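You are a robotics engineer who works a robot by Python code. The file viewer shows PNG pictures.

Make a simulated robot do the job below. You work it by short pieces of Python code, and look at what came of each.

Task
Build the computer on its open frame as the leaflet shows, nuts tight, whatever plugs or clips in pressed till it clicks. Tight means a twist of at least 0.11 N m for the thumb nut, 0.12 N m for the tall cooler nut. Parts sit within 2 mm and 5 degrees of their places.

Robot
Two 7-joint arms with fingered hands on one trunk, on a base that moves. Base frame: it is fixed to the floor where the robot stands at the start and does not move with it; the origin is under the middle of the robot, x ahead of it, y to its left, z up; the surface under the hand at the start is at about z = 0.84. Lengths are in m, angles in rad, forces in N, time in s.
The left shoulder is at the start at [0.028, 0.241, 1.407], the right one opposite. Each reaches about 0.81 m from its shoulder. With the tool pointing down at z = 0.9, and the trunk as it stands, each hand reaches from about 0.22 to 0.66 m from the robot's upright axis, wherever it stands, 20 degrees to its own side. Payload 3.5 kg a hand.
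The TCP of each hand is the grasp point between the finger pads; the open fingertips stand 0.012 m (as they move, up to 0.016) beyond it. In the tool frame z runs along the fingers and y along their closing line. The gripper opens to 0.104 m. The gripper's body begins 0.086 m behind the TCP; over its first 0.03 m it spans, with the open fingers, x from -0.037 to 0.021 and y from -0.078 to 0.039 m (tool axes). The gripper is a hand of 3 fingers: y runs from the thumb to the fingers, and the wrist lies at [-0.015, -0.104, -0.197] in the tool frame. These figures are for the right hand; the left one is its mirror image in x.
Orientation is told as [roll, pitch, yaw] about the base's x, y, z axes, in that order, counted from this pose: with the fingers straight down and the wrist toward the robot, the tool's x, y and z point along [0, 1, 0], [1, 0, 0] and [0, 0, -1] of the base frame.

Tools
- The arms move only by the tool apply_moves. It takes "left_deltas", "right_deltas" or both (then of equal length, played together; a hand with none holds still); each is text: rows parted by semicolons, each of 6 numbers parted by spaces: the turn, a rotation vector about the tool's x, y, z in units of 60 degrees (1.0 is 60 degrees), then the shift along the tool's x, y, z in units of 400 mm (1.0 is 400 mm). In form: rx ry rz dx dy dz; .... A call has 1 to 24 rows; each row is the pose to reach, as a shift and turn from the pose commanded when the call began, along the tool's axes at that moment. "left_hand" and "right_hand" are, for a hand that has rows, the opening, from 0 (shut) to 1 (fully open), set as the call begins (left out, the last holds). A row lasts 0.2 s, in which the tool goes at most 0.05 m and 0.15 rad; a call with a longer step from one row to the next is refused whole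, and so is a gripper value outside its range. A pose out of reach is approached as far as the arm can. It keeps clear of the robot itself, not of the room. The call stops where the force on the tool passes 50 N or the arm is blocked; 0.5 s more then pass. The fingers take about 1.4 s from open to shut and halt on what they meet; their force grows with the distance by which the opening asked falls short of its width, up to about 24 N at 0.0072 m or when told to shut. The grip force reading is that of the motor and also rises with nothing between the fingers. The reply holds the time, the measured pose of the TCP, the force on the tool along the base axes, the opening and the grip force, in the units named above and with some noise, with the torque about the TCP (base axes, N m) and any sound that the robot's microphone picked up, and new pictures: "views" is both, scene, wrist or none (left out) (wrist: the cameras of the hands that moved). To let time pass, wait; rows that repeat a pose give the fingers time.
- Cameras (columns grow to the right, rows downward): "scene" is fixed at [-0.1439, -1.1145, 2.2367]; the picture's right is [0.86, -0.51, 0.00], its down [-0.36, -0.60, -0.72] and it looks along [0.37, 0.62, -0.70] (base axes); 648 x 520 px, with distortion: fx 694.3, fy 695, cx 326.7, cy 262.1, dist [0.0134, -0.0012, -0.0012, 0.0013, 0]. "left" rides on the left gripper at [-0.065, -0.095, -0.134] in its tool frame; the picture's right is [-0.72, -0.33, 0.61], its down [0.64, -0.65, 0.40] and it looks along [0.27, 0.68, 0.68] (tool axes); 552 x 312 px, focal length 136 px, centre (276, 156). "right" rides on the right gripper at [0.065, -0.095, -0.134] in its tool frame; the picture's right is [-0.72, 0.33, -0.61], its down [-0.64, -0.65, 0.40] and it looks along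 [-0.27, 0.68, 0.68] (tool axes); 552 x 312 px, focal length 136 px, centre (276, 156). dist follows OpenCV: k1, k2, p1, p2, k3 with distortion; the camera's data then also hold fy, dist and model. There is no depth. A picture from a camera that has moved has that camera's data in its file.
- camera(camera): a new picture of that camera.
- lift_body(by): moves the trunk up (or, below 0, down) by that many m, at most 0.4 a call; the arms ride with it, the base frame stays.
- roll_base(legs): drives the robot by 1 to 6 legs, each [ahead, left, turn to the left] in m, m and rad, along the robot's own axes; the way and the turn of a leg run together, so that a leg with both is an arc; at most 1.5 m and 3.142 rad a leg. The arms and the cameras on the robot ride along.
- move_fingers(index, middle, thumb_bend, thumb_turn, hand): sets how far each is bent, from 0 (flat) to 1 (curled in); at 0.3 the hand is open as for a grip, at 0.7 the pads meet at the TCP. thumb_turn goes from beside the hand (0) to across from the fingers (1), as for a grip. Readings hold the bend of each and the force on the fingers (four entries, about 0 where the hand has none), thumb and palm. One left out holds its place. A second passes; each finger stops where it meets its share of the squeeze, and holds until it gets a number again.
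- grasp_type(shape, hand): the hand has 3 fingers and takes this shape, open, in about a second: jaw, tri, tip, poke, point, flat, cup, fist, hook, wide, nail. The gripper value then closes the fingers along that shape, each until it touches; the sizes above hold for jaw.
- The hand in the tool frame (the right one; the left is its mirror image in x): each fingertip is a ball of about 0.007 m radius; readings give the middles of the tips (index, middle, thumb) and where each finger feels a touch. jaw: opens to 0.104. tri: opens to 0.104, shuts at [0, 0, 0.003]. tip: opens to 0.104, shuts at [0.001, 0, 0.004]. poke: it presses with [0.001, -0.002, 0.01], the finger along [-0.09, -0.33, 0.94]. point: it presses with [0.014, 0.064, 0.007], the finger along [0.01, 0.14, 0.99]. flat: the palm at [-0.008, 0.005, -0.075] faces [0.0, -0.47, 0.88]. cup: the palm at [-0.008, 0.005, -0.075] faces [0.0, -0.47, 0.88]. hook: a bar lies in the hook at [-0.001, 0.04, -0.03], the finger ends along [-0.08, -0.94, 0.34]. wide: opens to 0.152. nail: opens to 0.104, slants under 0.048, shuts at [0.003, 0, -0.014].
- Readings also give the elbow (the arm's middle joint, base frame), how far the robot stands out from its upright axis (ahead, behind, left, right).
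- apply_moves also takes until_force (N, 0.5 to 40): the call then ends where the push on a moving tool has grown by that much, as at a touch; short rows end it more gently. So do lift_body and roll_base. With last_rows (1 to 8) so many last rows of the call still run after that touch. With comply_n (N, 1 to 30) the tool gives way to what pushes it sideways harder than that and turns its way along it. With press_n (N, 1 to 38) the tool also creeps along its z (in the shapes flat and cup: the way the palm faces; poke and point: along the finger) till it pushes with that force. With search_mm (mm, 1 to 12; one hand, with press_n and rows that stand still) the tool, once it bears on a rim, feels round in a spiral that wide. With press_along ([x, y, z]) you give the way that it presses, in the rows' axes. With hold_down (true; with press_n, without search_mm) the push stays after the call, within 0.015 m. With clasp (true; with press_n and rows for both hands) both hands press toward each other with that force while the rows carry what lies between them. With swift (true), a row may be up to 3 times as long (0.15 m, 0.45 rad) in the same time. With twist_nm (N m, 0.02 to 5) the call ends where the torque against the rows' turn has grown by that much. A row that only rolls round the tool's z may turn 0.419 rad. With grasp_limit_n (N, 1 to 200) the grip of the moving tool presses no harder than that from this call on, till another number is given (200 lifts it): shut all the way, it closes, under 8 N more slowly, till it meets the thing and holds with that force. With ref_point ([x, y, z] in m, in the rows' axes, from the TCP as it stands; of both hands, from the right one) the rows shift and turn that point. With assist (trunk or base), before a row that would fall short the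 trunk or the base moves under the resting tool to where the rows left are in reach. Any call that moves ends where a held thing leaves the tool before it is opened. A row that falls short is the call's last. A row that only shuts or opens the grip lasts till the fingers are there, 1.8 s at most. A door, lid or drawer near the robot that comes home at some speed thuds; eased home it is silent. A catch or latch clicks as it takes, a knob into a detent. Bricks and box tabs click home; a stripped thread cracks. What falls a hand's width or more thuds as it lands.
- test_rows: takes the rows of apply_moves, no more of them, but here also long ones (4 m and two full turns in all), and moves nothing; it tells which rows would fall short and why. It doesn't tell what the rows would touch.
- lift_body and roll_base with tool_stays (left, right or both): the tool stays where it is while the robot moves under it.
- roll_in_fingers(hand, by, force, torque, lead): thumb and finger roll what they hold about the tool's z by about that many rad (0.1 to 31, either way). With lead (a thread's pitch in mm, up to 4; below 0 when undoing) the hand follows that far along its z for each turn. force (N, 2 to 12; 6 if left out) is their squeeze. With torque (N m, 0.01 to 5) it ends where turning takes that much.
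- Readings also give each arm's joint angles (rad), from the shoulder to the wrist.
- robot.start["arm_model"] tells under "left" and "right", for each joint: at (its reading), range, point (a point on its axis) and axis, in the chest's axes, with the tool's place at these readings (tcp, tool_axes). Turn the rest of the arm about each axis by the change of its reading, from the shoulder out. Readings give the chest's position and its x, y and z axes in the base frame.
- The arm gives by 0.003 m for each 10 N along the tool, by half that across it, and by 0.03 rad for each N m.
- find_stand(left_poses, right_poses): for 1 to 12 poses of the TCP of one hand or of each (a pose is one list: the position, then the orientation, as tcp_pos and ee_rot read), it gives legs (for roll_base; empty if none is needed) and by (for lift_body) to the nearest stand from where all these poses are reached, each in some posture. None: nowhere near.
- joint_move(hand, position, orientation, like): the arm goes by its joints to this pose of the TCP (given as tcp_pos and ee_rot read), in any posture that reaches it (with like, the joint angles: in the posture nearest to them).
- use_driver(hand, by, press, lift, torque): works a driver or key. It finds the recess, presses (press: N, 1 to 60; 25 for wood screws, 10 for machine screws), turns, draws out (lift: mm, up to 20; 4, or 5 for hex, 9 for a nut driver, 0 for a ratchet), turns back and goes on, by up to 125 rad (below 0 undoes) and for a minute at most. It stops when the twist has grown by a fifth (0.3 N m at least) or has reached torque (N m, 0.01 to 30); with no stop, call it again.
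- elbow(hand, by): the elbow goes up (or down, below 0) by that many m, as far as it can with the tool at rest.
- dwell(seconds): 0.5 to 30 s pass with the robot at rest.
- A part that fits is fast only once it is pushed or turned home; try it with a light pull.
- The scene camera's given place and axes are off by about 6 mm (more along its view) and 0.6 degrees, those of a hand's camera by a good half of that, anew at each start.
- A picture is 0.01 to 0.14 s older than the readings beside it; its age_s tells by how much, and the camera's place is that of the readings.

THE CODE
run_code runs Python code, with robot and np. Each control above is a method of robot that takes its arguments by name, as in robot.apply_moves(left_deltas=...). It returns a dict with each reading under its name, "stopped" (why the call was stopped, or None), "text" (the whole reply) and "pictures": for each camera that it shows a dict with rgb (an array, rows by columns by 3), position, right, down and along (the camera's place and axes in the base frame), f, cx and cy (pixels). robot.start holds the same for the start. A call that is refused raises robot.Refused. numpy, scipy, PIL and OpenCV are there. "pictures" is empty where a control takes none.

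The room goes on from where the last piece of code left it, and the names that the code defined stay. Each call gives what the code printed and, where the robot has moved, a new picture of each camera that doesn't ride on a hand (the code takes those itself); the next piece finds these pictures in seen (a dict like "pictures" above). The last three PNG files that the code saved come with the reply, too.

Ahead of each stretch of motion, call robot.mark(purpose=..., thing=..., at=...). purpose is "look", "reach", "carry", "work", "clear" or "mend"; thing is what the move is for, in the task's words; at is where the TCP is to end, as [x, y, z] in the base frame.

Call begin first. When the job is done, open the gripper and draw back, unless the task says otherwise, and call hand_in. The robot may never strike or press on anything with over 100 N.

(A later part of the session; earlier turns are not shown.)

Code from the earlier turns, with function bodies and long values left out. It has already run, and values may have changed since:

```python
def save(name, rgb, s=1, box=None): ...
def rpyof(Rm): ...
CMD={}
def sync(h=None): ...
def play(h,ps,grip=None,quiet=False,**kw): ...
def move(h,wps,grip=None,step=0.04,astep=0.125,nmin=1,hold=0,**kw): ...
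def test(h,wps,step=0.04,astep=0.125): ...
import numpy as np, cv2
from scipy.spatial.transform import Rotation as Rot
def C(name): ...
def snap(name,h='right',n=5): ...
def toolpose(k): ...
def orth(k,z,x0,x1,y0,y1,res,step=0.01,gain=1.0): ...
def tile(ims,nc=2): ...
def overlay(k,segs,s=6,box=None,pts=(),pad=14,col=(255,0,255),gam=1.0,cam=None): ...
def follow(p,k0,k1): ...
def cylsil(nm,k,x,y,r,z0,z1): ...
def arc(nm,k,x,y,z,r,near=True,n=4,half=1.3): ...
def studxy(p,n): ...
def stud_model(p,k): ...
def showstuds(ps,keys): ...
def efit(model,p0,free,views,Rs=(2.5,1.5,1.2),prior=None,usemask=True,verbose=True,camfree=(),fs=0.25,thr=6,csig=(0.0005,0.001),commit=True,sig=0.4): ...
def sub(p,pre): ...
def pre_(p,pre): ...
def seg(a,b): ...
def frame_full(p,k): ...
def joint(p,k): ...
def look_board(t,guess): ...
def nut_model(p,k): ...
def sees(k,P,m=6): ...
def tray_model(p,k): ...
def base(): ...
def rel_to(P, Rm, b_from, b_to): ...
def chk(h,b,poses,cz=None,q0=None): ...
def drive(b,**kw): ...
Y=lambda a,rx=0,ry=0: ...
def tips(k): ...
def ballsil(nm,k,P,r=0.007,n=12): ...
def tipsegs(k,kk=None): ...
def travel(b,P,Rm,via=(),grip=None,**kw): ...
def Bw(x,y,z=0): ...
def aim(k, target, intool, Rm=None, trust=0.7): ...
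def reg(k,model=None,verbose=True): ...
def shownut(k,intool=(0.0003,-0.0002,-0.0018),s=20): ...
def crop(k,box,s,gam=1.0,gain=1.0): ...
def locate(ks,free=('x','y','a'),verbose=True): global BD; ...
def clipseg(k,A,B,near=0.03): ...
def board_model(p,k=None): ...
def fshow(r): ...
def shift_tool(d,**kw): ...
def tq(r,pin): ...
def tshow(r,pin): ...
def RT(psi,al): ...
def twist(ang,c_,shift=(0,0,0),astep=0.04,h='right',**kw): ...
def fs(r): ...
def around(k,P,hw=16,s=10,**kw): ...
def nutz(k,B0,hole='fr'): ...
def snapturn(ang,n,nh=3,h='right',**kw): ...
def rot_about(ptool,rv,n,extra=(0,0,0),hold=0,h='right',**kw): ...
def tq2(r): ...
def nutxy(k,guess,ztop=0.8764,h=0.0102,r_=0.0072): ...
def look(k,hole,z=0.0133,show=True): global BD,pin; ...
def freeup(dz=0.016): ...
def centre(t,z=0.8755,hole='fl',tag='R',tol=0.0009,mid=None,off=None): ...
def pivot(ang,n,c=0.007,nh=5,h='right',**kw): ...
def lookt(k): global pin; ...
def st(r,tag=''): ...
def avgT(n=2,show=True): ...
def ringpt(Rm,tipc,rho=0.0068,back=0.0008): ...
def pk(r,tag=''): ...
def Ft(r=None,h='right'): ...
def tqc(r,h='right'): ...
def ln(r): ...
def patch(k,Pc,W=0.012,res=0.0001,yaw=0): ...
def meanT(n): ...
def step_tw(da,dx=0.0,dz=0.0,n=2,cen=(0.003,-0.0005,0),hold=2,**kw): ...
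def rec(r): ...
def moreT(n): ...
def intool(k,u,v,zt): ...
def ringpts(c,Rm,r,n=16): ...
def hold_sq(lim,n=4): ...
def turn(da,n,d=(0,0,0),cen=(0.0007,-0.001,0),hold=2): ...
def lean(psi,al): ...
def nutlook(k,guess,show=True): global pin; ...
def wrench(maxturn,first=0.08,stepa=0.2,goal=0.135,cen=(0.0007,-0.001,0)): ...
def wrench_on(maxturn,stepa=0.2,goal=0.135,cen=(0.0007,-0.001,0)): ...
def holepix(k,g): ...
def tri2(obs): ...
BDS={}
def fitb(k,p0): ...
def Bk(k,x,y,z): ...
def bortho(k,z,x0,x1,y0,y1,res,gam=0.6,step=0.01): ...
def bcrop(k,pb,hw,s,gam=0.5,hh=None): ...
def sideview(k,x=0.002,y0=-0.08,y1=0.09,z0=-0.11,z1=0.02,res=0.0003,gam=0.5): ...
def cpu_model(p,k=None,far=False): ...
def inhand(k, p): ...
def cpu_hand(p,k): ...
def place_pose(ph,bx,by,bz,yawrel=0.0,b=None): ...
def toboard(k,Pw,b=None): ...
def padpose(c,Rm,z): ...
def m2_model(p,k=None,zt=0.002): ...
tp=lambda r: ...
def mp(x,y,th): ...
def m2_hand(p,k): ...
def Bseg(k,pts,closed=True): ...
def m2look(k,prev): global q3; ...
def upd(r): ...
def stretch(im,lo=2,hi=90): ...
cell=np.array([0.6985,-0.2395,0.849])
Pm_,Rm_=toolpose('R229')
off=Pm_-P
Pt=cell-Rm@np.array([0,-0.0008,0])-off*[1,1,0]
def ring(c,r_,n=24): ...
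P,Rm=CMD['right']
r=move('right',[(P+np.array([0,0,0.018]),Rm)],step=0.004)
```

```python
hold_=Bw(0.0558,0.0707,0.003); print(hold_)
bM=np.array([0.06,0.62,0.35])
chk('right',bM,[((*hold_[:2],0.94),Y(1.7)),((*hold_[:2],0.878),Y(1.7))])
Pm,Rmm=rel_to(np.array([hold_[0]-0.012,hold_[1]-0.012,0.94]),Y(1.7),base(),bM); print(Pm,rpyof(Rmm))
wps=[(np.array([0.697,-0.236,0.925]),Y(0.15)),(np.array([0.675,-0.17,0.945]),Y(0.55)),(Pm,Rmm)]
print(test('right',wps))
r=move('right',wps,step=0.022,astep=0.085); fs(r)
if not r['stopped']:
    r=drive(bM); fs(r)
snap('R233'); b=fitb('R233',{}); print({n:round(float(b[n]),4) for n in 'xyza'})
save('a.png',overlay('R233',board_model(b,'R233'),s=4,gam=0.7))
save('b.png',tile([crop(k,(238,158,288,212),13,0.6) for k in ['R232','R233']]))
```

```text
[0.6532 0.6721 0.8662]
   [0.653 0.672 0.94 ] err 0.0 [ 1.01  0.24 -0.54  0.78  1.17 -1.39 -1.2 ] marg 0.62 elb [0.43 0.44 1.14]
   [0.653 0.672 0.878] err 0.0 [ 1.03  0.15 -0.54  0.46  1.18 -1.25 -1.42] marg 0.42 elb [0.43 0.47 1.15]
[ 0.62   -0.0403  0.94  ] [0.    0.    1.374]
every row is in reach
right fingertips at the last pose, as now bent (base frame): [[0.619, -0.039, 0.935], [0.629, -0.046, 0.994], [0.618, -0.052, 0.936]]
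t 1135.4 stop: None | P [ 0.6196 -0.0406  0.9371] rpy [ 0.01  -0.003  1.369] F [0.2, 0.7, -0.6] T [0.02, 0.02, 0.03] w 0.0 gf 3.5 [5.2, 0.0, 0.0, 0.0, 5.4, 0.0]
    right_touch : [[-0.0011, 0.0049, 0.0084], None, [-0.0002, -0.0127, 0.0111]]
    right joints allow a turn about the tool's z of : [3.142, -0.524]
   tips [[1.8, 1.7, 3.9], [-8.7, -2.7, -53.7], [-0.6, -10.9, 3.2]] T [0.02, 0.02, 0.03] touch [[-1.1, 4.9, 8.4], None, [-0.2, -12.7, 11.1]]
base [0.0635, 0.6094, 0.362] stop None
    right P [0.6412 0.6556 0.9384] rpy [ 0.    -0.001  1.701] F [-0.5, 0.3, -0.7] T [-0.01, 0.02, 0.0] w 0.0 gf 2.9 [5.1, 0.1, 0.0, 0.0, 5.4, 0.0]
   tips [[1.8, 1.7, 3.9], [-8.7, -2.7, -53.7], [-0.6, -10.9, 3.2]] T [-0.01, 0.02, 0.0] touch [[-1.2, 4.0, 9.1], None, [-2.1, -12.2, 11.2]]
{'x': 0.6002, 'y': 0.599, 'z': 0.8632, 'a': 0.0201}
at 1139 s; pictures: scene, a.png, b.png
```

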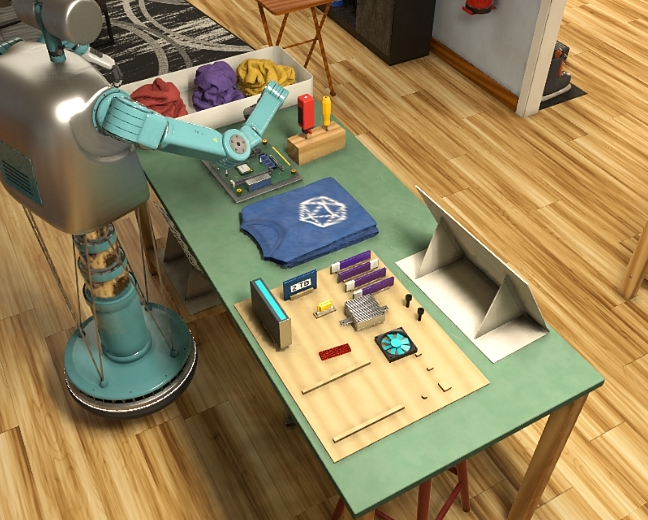

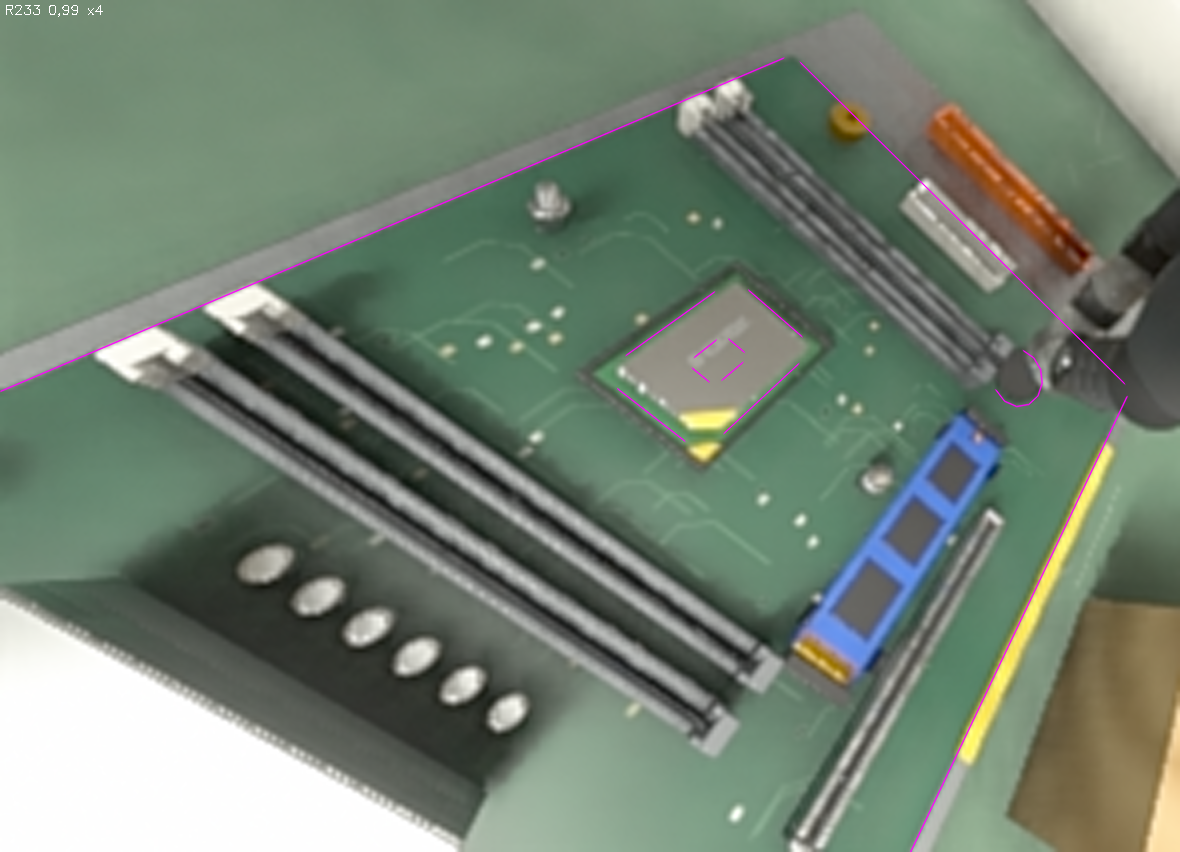

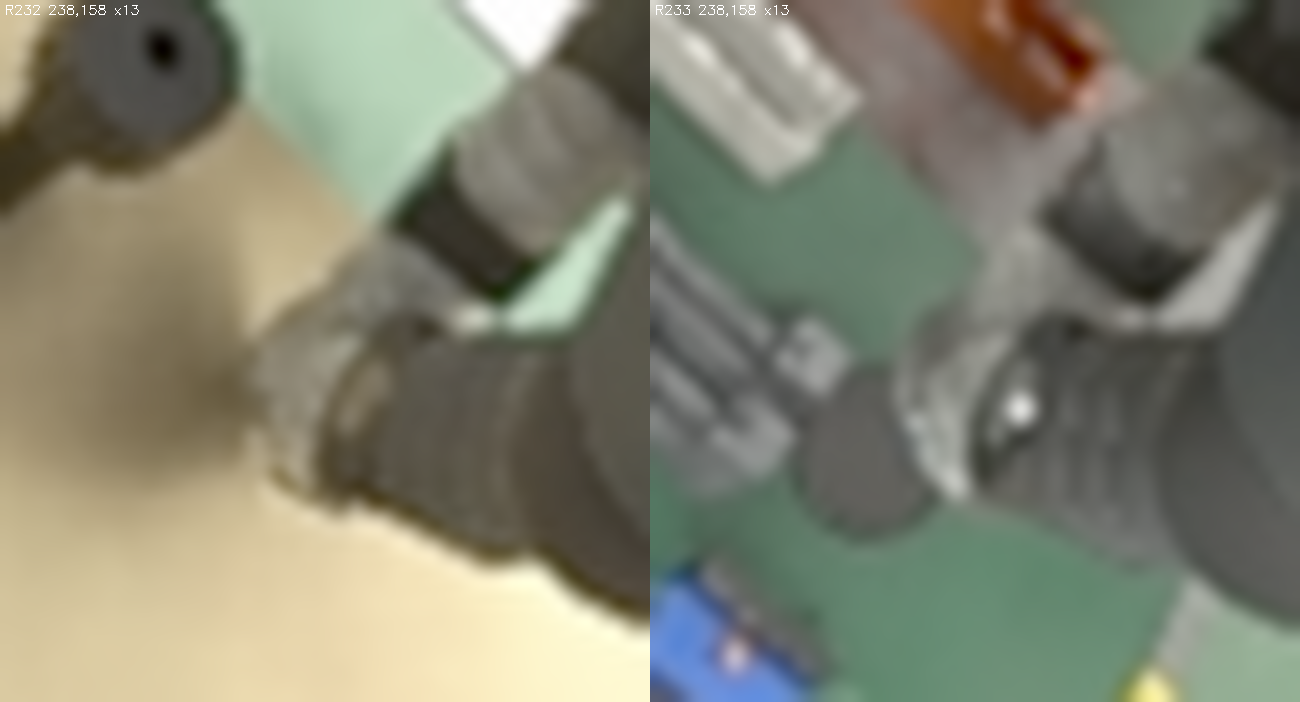

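```python
def tring(k,c,r_,n=24):
    P,Rm=toolpose(k); a=np.linspace(0,2*np.pi,n+1); W=[P+Rm@(np.array(c)+r_*np.array([np.cos(t),np.sin(t),0])) for t in a]
    return {'r%d_%d'%(c[2]*1e4,i):(W[i],W[i+1]) for i in range(n)}
cc=np.array([0.0,-0.003])
ims=[]
for k in ['R233','R232']:
    ims.append(overlay(k,{**tring(k,[*cc,0.0098],0.01),**tring(k,[*cc,0.013],0.01)},s=22,box=(250,174,280,202),gam=0.7))
    ims.append(crop(k,(250,174,280,202),22,0.7))
save('a.png',tile(ims))
```

```text
at 1139 s; pictures: a.png
```

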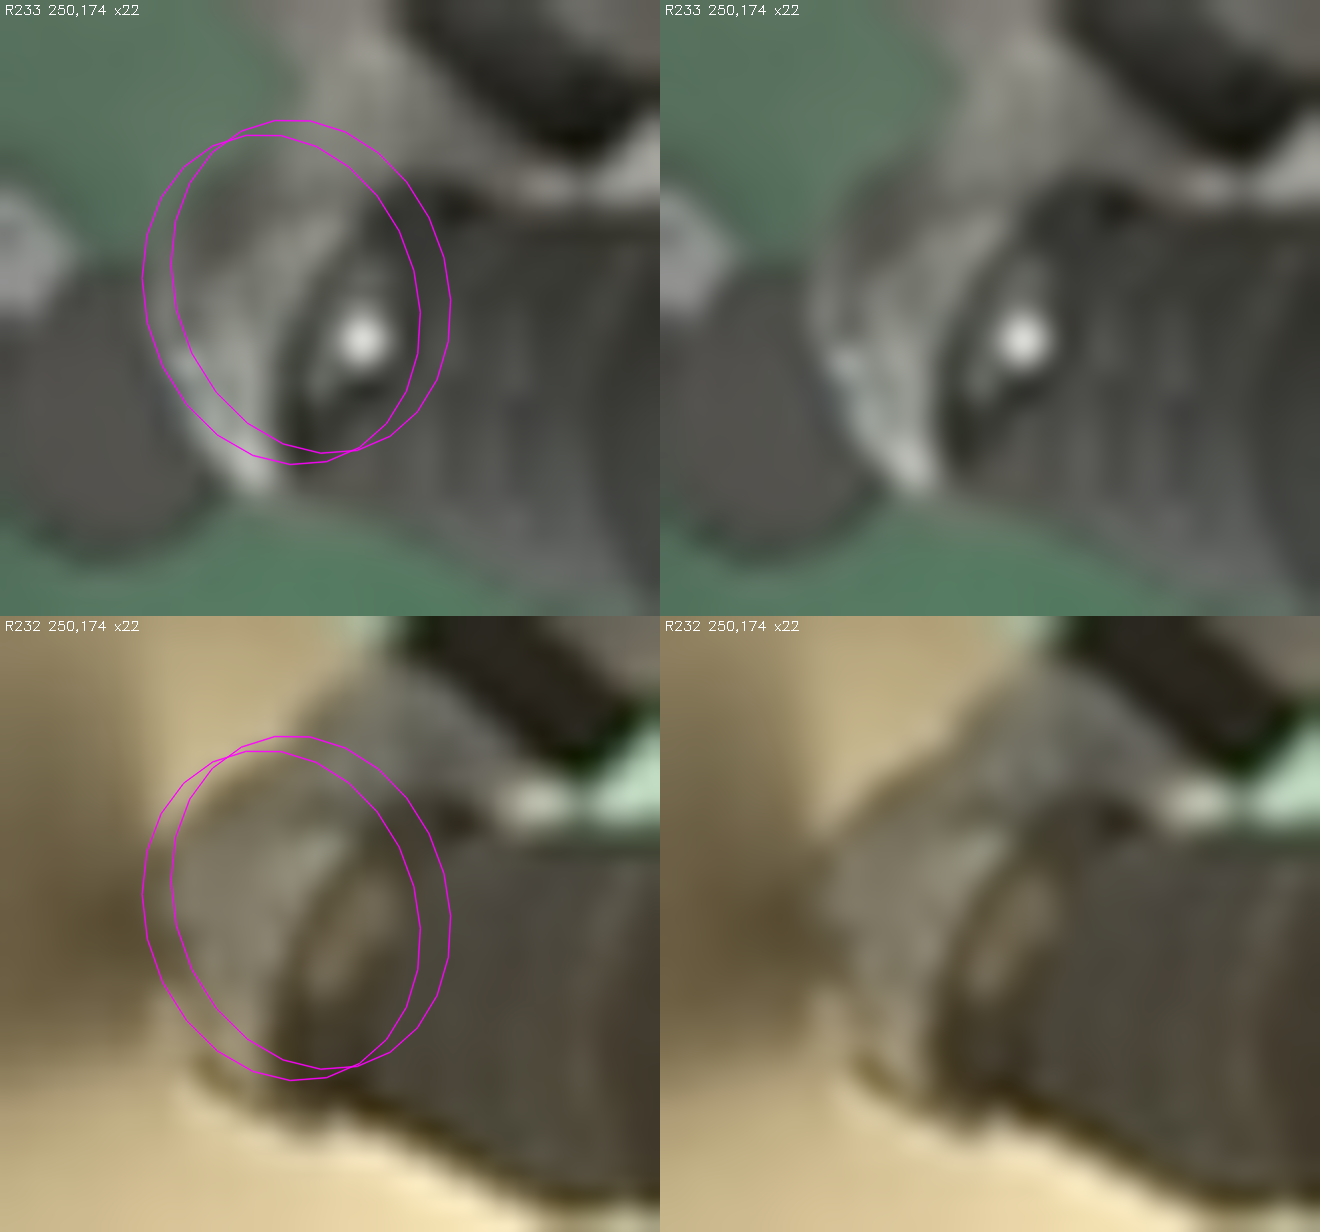

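```python
BD=dict(BDS['R233'])
cin=np.array([-0.0009,-0.004,0.013]); Rt=Y(1.7)
Pt=Bw(BD['bx'],BD['by'],0.017)-Rt@cin
r=move('right',[(Pt+[0,0,0.015],Rt),(Pt,Rt)],step=0.012); fs(r)
def cellook(k,prev):
    snap(k); b=fitb(k,BDS[prev]); print({n:round(float(b[n]),4) for n in 'xyza'})
    P,Rm=toolpose(k); e=toboard(k,P+Rm@cin); print('cell in board',e,'err',e[:2]-[BD['bx'],BD['by']])
    W=np.array([b['x'],b['y'],b['z']])+Rot.from_euler('z',b['a']).as_matrix()@np.array([BD['bx'],BD['by'],0.003])
    save('a.png',tile([overlay(k,ring(W,0.012),s=16,box=(240,168,284,212),gam=0.6),crop(k,(240,168,284,212),16,0.6)]))
    return e
e=cellook('R234','R233')
save('b.png',overlay('R234',board_model(BDS['R234'],'R234'),s=4,gam=0.7))
```

```text
t 1140.1 stop: None | P [0.6522 0.6746 0.8943] rpy [ 0.    -0.003  1.701] F [-0.6, 0.0, -0.2] T [0.0, -0.03, 0.0] w 0.0 gf 2.7 [5.1, 0.0, 0.0, 0.0, 5.4, 0.0]
    right_touch : [[-0.001, 0.0038, 0.0082], None, [-0.001, -0.0134, 0.0108]]
    right joints allow a turn about the tool's z of : [2.793, -0.175]
   tips [[1.8, 1.7, 3.9], [-8.7, -2.7, -53.7], [-0.6, -10.9, 3.2]] T [0.0, -0.03, 0.0] touch [[-1.0, 3.8, 8.2], None, [-1.0, -13.4, 10.8]]
{'x': 0.5994, 'y': 0.5989, 'z': 0.8632, 'a': 0.0186}
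cell in board [0.055  0.0702 0.0185] err [-0.0008 -0.0005]
at 1140 s; pictures: scene, a.png, b.png
```

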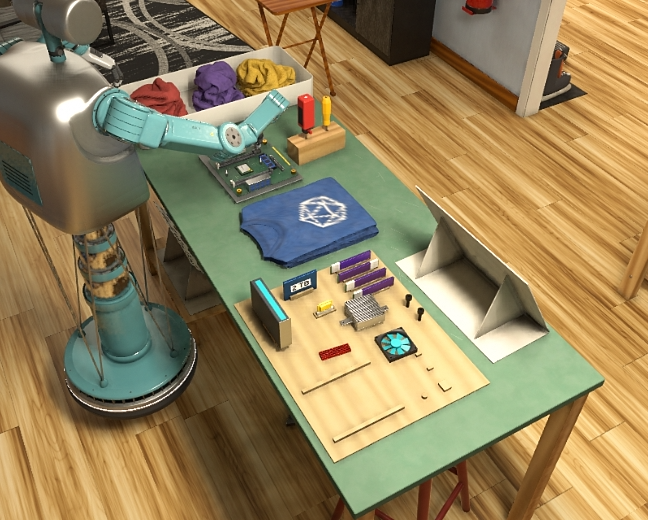

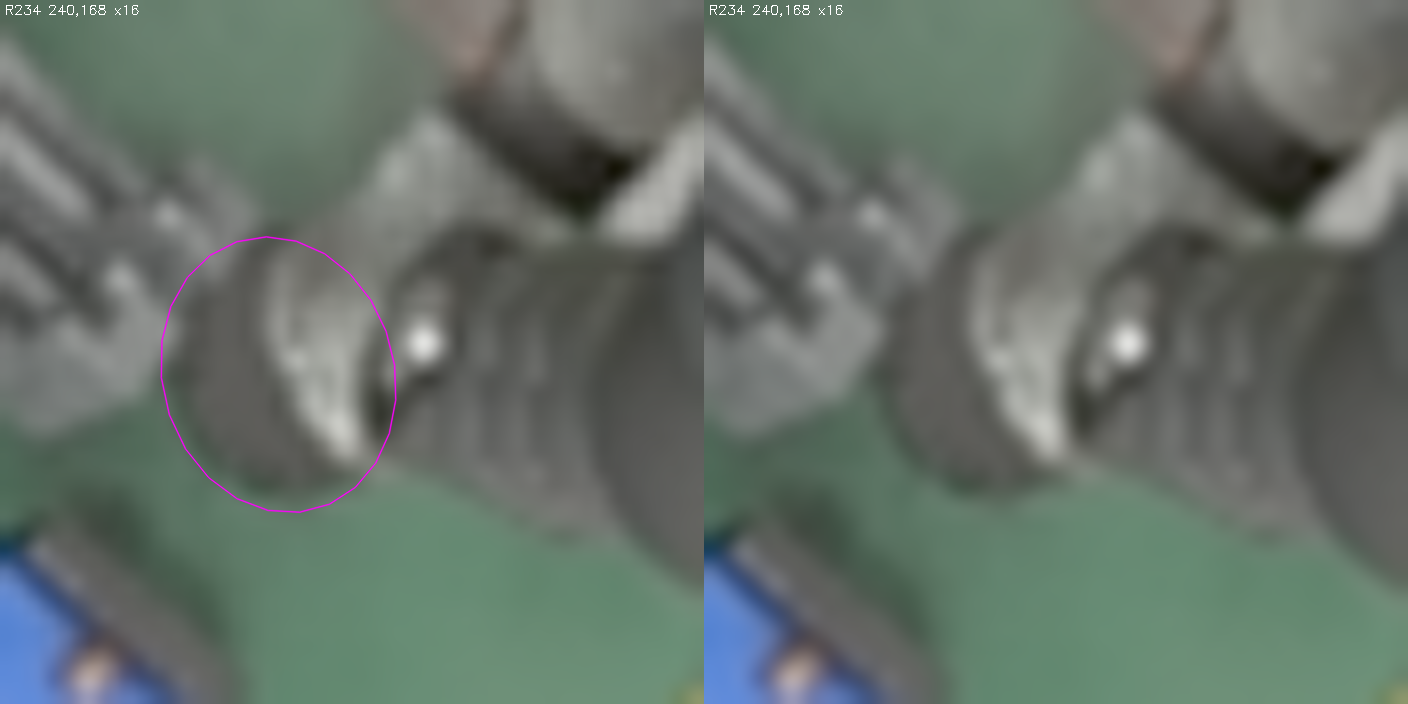

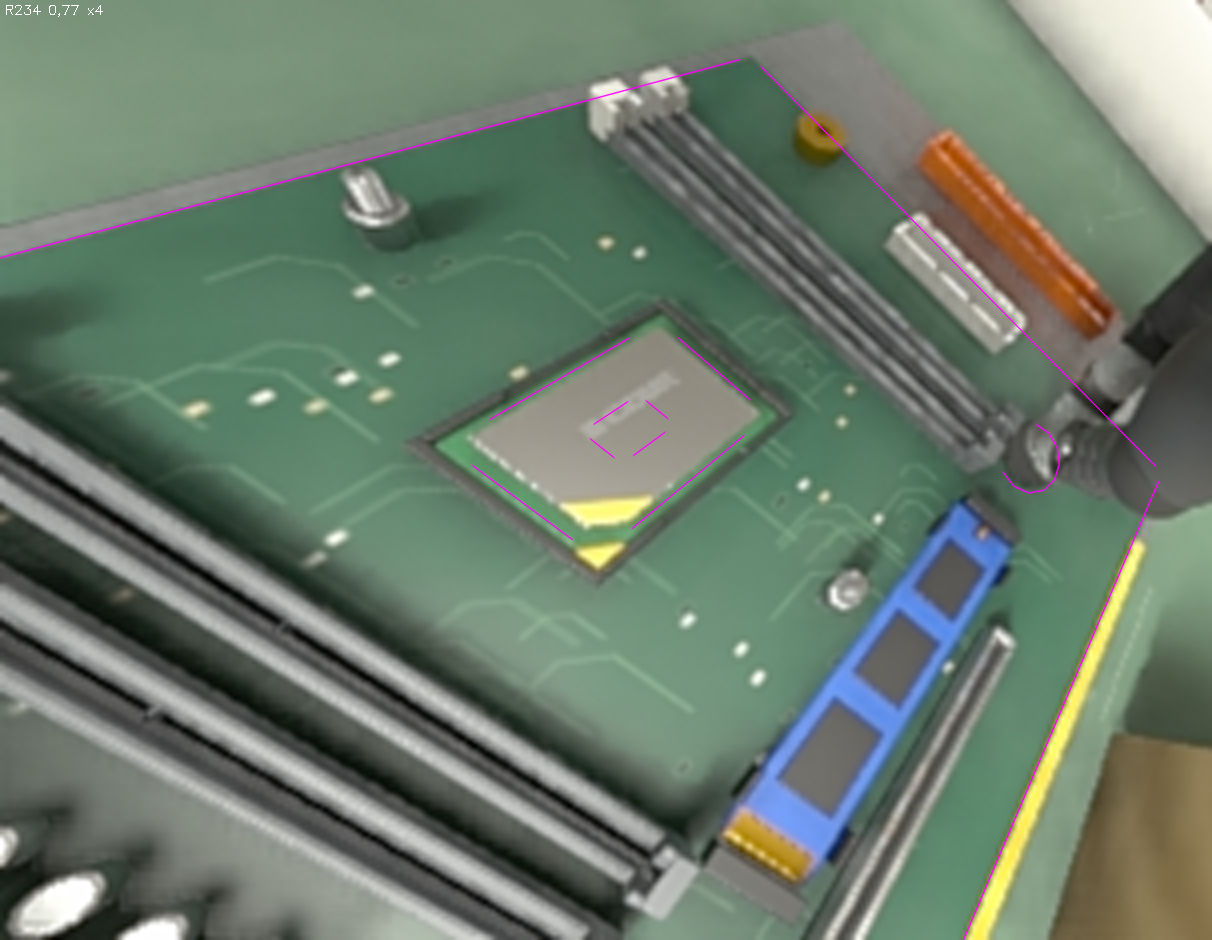

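```python
def cup_model(p,k):
    c=C(k); cp=np.array(c['position']); out={}
    a0=np.arctan2(cp[1]-p['y'],cp[0]-p['x']); angs=np.radians(p['angs'])
    for i,(a1,a2) in enumerate(zip(angs[:-1],angs[1:])):
        z=p['z']+(0 if np.cos((a1+a2)/2-a0)>0 else 0.003)
        out['c%d'%i]=(np.array([p['x']+p['r']*np.cos(a1),p['y']+p['r']*np.sin(a1),z]),np.array([p['x']+p['r']*np.cos(a2),p['y']+p['r']*np.sin(a2),z]))
    return out
ims=[]
for k,angs in [('R228',np.arange(-120,121,20)),('R233',np.arange(-140,-19,20)),('R234',np.arange(-150,-49,20))]:
    b=BDS[k]; W=np.array([b['x'],b['y'],b['z']])+Rot.from_euler('z',b['a']).as_matrix()@np.array([BD['bx'],BD['by'],0])
    p=dict(x=W[0],y=W[1],z=W[2],r=0.012,angs=angs)
    ims.append(stretch(bortho(k,0.0015,0.036,0.076,0.051,0.091,0.0001,gam=0.8,step=0.005),1,90))
save('a.png',tile(ims,3))
```

```text
at 1140 s; pictures: a.png
```

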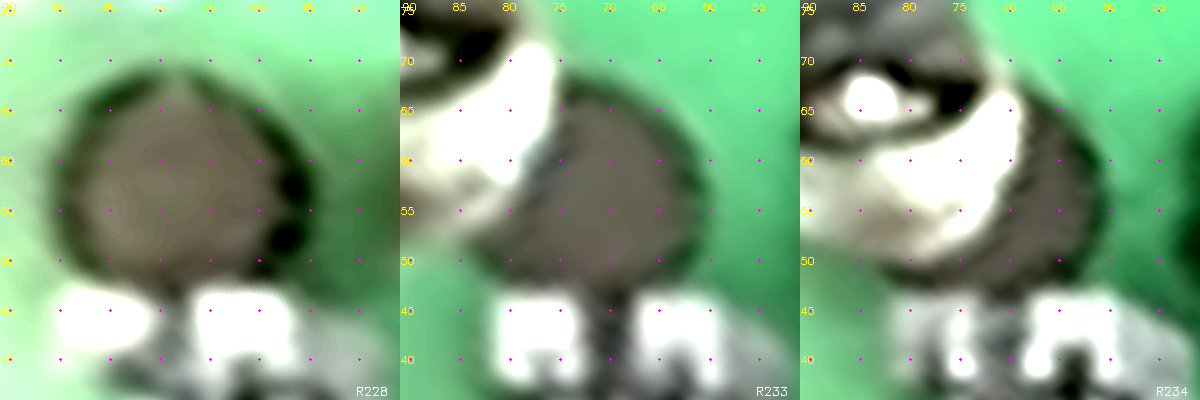

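```python
BD['bx'],BD['by'],BD['br']=0.0567,0.0722,0.0116
P,Rm=CMD['right']
P1=P+np.array([0.0016,0.0021,-0.008]); P2=P1+np.array([0,0,-0.014])
r=move('right',[(P1,Rm)],step=0.004,quiet=True)
r=move('right',[(P2,Rm)],step=0.0015,until_force=3); fs(r)
e=cellook('R235','R234')
```

```text
t 1142.9 stop: stopped in row 7 (right hand): the force on the tool changed by as much as was asked; the commanded pose now lies on the row's line, as far along as the tool got | P [0.6538 0.6767 0.8796] rpy [ 0.    -0.001  1.701] F [-0.5, 0.6, 1.7] T [-0.01, -0.02, 0.01] w 0.0 gf 3.7 [5.8, 0.0, 0.1, 0.0, 5.6, 0.0]
    right_touch : [[-0.0006, 0.0037, 0.0089], None, [-0.0014, -0.0132, 0.0106]]
    right joints allow a turn about the tool's z of : [2.793, -0.175]
    stopped in row 7 (right hand) : the force on the tool changed by as much as was asked; the commanded pose now lies on the row's line, as far along as the tool got
   tips [[1.8, 1.7, 3.9], [-8.7, -2.7, -53.7], [-0.6, -10.9, 3.2]] T [-0.01, -0.02, 0.01] touch [[-0.6, 3.7, 8.9], None, [-1.4, -13.2, 10.6]]
{'x': 0.5996, 'y': 0.5985, 'z': 0.8632, 'a': 0.0176}
cell in board [0.0575 0.0735 0.0035] err [0.0008 0.0013]
at 1143 s; pictures: scene, a.png
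```

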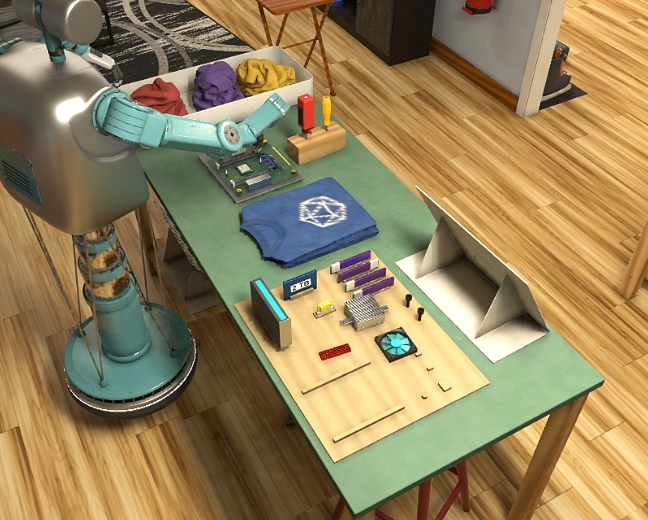

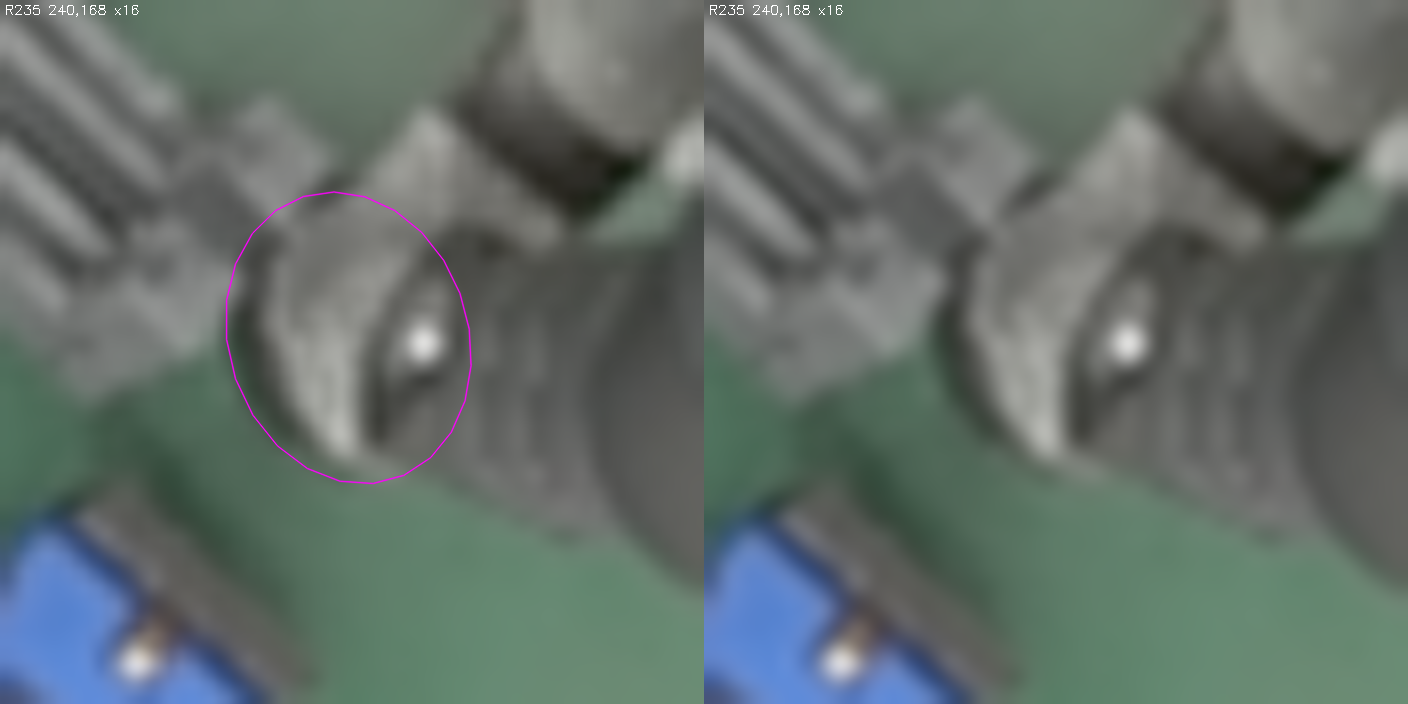

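```python
P,Rm=CMD['right']
d=np.array([-0.0006,-0.0005,0])
r=play('right',[(P+d*t,Rm) for t in (0.5,1,1,1,1)],press_n=5); fs(r)
e=cellook('R236','R234')
```

```text
*** heard: snap
t 1144.4 stop: None | P [0.6541 0.6747 0.8779] rpy [-0.002 -0.001  1.701] F [-0.5, -1.8, 6.6] T [-0.08, -0.03, -0.03] w 0.0 gf 6.2 [0.0, 0.0, 0.0, 0.1, 0.0, 0.0]
    left_mean force : [0.07, 0.09, -0.16]
    right_mean force : [-0.68, -0.76, 5.44]
    right joints allow a turn about the tool's z of : [2.793, -0.175]
    heard : snap
   tips [[1.6, 1.1, 3.0], [-8.9, -1.6, -57.5], [-0.3, -8.8, 4.2]] T [-0.08, -0.03, -0.03] touch []
{'x': 0.5995, 'y': 0.5983, 'z': 0.8632, 'a': 0.0179}
cell in board [0.0568 0.0715 0.0025] err [ 0.0001 -0.0007]
at 1144 s; pictures: scene, a.png
```

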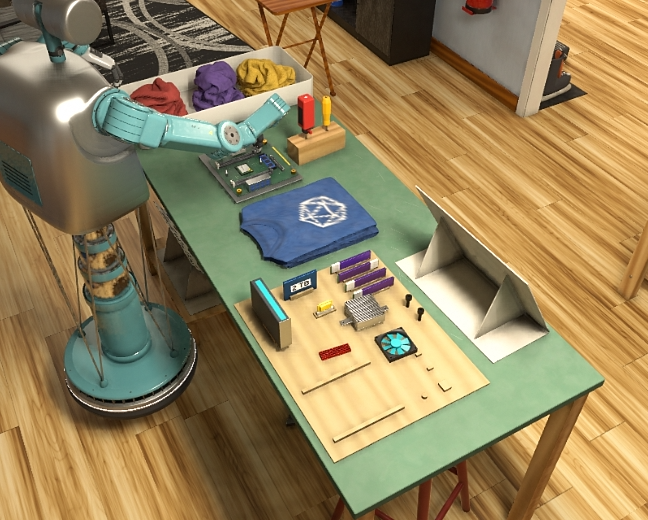

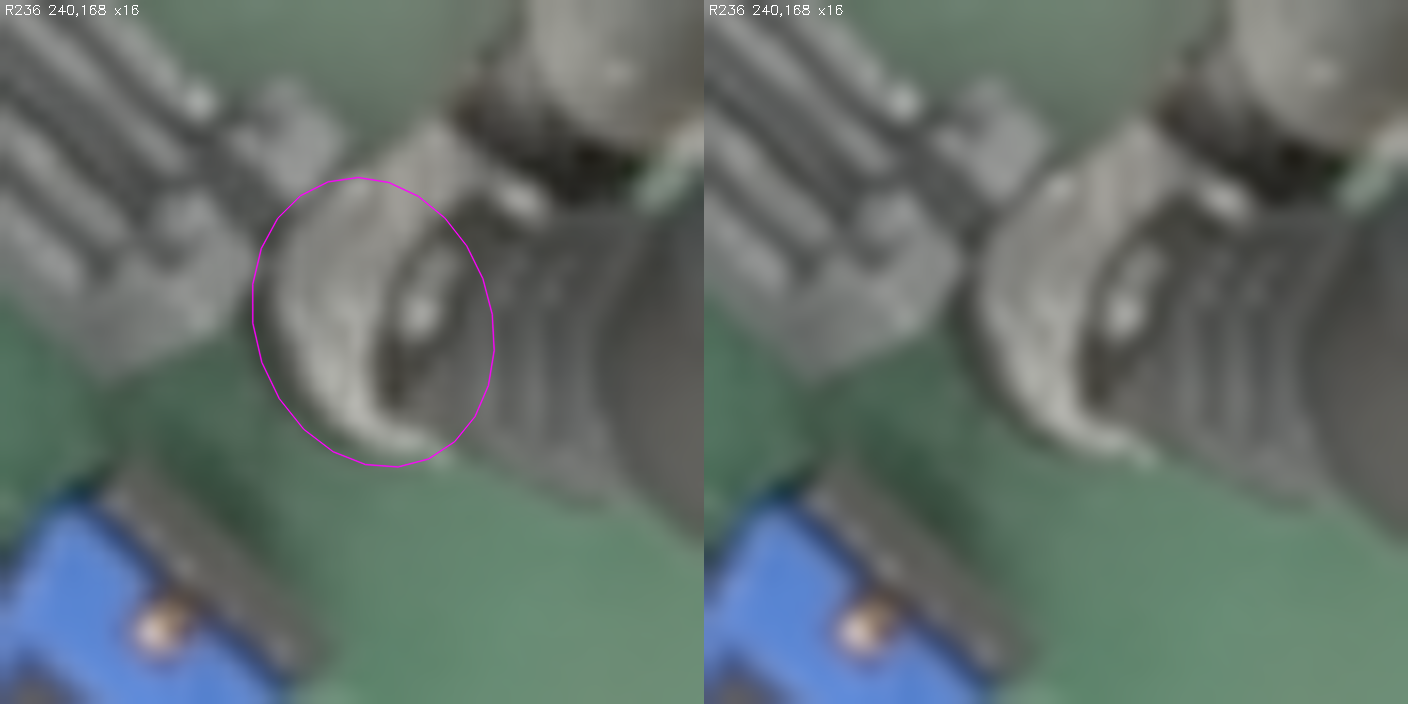

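```python
robot.mark(purpose='work',thing='M.2 stick',at=[0.655,0.60,0.879])
P,Rm=CMD['right']; b=BDS['R236']; BD.update({k:b[k] for k in 'xya'})
r=move('right',[(P+np.array([0,0,0.014]),Rm)],step=0.007); fs(r); sync('right')
Pc=Bw(0.0552,0.0015,0)-Rm@np.array([0.0005,-0.004,0])
r=move('right',[(np.array([*Pc[:2],0.892])+[0,0.02,0.003],Rm),(np.array([*Pc[:2],0.886]),Rm)],step=0.02); fs(r)
snap('R237'); b=fitb('R237',BDS['R234'])
save('a.png',bortho('R237',0.004,0.025,0.085,-0.05,0.09,0.000125,gam=0.7))
r=move('right',[(np.array([*Pc[:2],0.874]),Rm)],step=0.002,until_force=3.5); fs(r)
```

```text
t 1145.3 stop: None | P [0.6539 0.6745 0.8896] rpy [ 0.    -0.001  1.701] F [0.1, -0.9, -0.3] T [0.01, -0.03, 0.02] w 0.0 gf 5.6 [0.1, 0.0, 0.0, 0.1, 0.0, 0.1]
    right joints allow a turn about the tool's z of : [2.793, -0.175]
   tips [[1.2, 1.9, 2.4], [-8.8, -4.2, -53.9], [-0.3, -8.8, 4.2]] T [0.01, -0.03, 0.02] touch []
t 1146.8 stop: None | P [0.6544 0.6069 0.8868] rpy [ 0.    -0.003  1.701] F [0.2, -0.3, -0.4] T [0.03, 0.0, 0.0] w 0.0 gf 6.3 [0.0, 0.0, 0.1, 0.0, 0.0, 0.0]
    right joints allow a turn about the tool's z of : [3.316, -0.349]
   tips [[2.4, 3.4, 3.6], [-8.8, -4.2, -50.9], [-0.9, -7.9, 3.9]] T [0.03, 0.0, 0.0] touch []
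t 1149.1 stop: stopped in row 5 (right hand): the force on the tool changed by as much as was asked; the commanded pose now lies on the row's line, as far along as the tool got | P [0.6548 0.6039 0.8815] rpy [ 0.    -0.001  1.701] F [-0.5, -0.8, 0.6] T [0.0, -0.04, -0.03] w 0.0 gf 5.7 [0.0, 0.0, 0.0, 0.0, 0.0, 0.1]
    right joints allow a turn about the tool's z of : [3.142, -0.349]
    stopped in row 5 (right hand) : the force on the tool changed by as much as was asked; the commanded pose now lies on the row's line, as far along as the tool got
   tips [[1.8, 2.4, 4.5], [-8.8, -3.2, -52.7], [-0.8, -6.6, 3.9]] T [0.0, -0.04, -0.03] touch []
at 1149 s; pictures: scene, a.png
```

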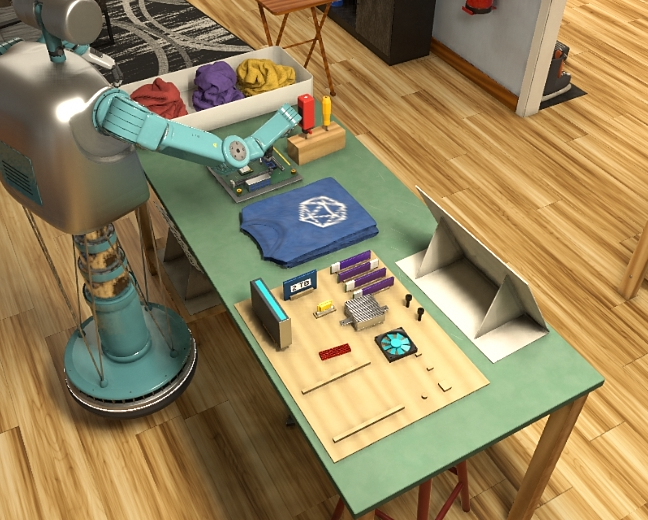

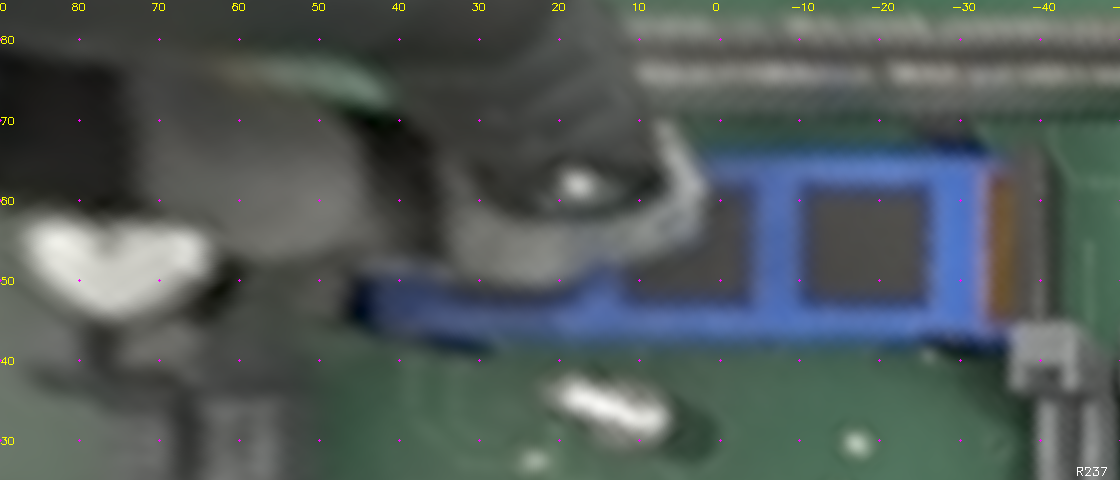

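```python
for F in (15,30):
    r=play('right',[CMD['right']]*5,press_n=F); fs(r)
    if 'heard' in r: break
```

```text
t 1152.6 stop: None | P [0.6556 0.606  0.8811] rpy [-0.005 -0.001  1.7  ] F [-1.6, -1.9, 14.0] T [-0.19, 0.04, 0.0] w 0.0 gf 5.4 [0.0, 0.0, 0.1, 0.0, 18.9, 0.1]
    left_mean force : [-0.07, -0.14, 0.15]
    right_mean force : [-0.95, -1.73, 12.88]
    right_touch : [None, None, [0.0018, -0.0093, 0.0107]]
    right joints allow a turn about the tool's z of : [3.142, -0.349]
   tips [[2.0, 3.8, 4.6], [-8.9, -3.8, -47.5], [-1.4, -8.3, 4.1]] T [-0.19, 0.04, 0.0] touch [None, None, [1.8, -9.3, 10.7]]
t 1154.0 stop: None | P [0.6575 0.6061 0.8796] rpy [-0.007  0.     1.699] F [-2.0, -5.2, 30.4] T [-0.46, 0.07, -0.01] w 0.0 gf 5.6 [0.1, 0.0, 0.0, 0.1, 34.2, 0.0]
    left_mean force : [0.16, -0.02, -0.14]
    right_mean force : [-2.49, -4.52, 27.15]
    right_touch : [None, None, [0.0029, -0.0114, 0.0115]]
    right joints allow a turn about the tool's z of : [3.142, -0.175]
   tips [[2.0, 3.8, 4.6], [-8.9, -3.8, -47.5], [0.2, -7.5, 4.2]] T [-0.46, 0.07, -0.01] touch [None, None, [2.9, -11.4, 11.5]]
at 1154 s; pictures: scene
```

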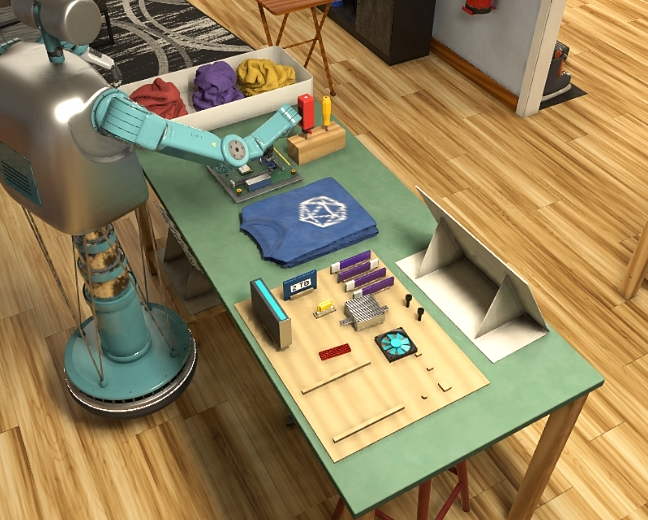

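```python
robot.mark(purpose='reach',thing='M.2 cooling plate',at=[0.443,-0.184,0.86])
P,Rm=CMD['right']
r=move('right',[(P+np.array([0,0,0.035]),Rm),(P+np.array([-0.015,-0.01,0.08]),Rm)],step=0.03); sync('right')
snap('R238'); b=fitb('R238',BDS['R233']); BD.update({k:b[k] for k in 'xya'}); print({n:round(float(b[n]),4) for n in 'xyza'})
save('b.png',bortho('R238',0.004,0.025,0.085,-0.05,0.09,0.000125,gam=0.7))
bP=np.array([0.02,0.20,0.0])
chk('right',bP,[((0.47,-0.12,0.97),Y(0.1)),((0.443,-0.184,0.86),lean(-0.12,-0.05))])
```

```text
t 1155.8 stop: None | P [0.6388 0.5967 0.9452] rpy [-0.002  0.     1.703] F [0.4, 0.9, 0.4] T [0.03, -0.01, 0.01] w 0.0 gf 6.2 [0.0, 0.0, 0.0, 0.0, 0.0, 0.0]
    right joints allow a turn about the tool's z of : [3.665, -0.873]
{'x': 0.5995, 'y': 0.5992, 'z': 0.8632, 'a': 0.0244}
   [ 0.47 -0.12  0.97] err 0.0 [ 0.22  0.42  0.08  2.03  0.48 -1.57  0.04] marg 0.44 elb [ 0.13 -0.17  1.02]
   [ 0.443 -0.184  0.86 ] err 0.0 [-0.02  0.36  0.23  1.84  0.42 -1.21  0.02] marg 0.68 elb [ 0.06 -0.15  1.  ]
at 1158 s; pictures: scene, b.png
```

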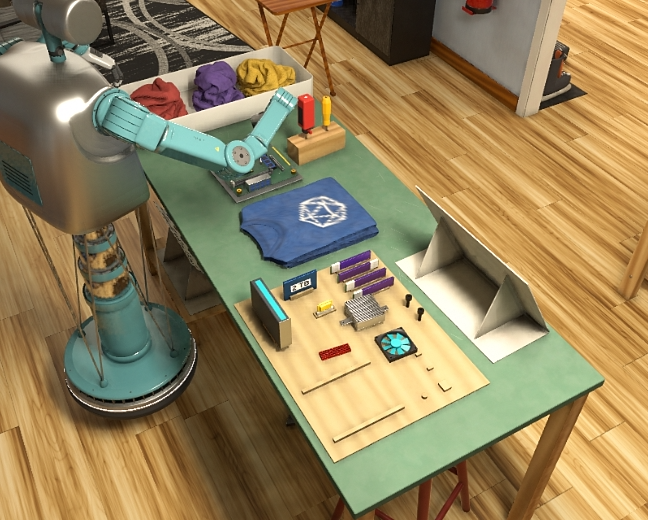

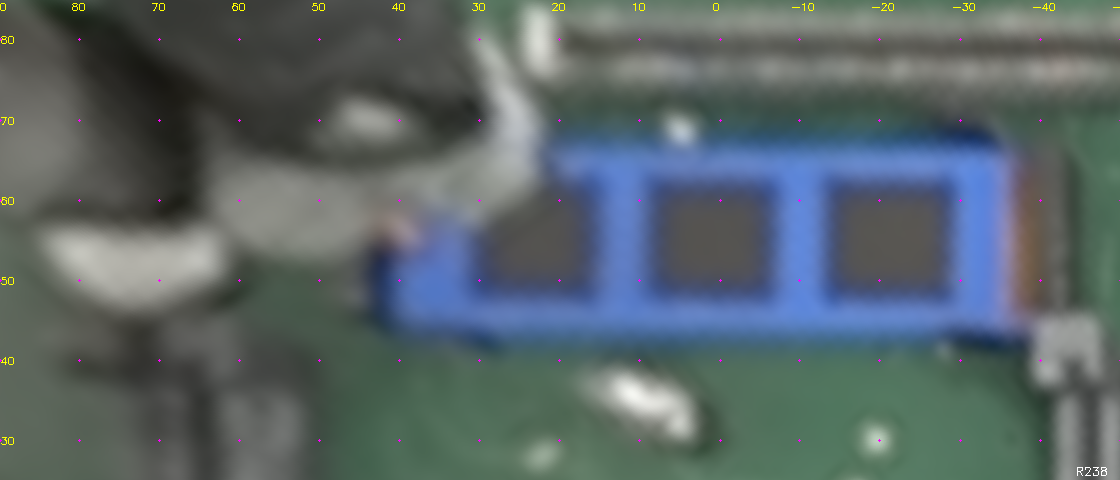

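```python
bP=np.array([0.04,0.24,0.05])
r=travel(bP,np.array([0.52,-0.02,0.965]),Y(0.25),grip=0.85,step=0.04)
r=move('right',[(np.array([0.47,-0.15,0.945]),lean(0.0,-0.03)),(np.array([0.447,-0.186,0.895]),lean(-0.12,-0.05))],step=0.035); fs(r)
snap('R239')
save('a.png',orth('R239',0.855,0.39,0.50,-0.225,-0.145,0.000125,0.01))
save('b.png',crop('R239',(200,130,320,250),8))
```

```text
base [0.0356, 0.2343, 0.06] stop None
    right P [ 0.5202 -0.0207  0.965 ] rpy [-0.002 -0.001  0.255] F [0.6, -0.1, -0.1] T [0.02, 0.01, -0.01] w 0.0924 gf 0.1 [0.1, 0.0, 0.0, 0.0, 0.1, 0.1]
t 1167.3 stop: None | P [ 0.4457 -0.1864  0.8937] rpy [ 0.056  0.003 -0.117] F [0.2, 0.2, 1.4] T [0.03, 0.0, -0.02] w 0.0924 gf 0.0 [0.0, 0.0, 0.0, 0.1, 0.0, 0.0]
    right joints allow a turn about the tool's z of : [4.014, -3.316]
   tips [[0.2, 46.7, 5.8], [-8.8, -4.0, -46.4], [0.0, -53.1, 2.7]] T [0.03, 0.0, -0.02] touch []
at 1167 s; pictures: scene, a.png, b.png
```

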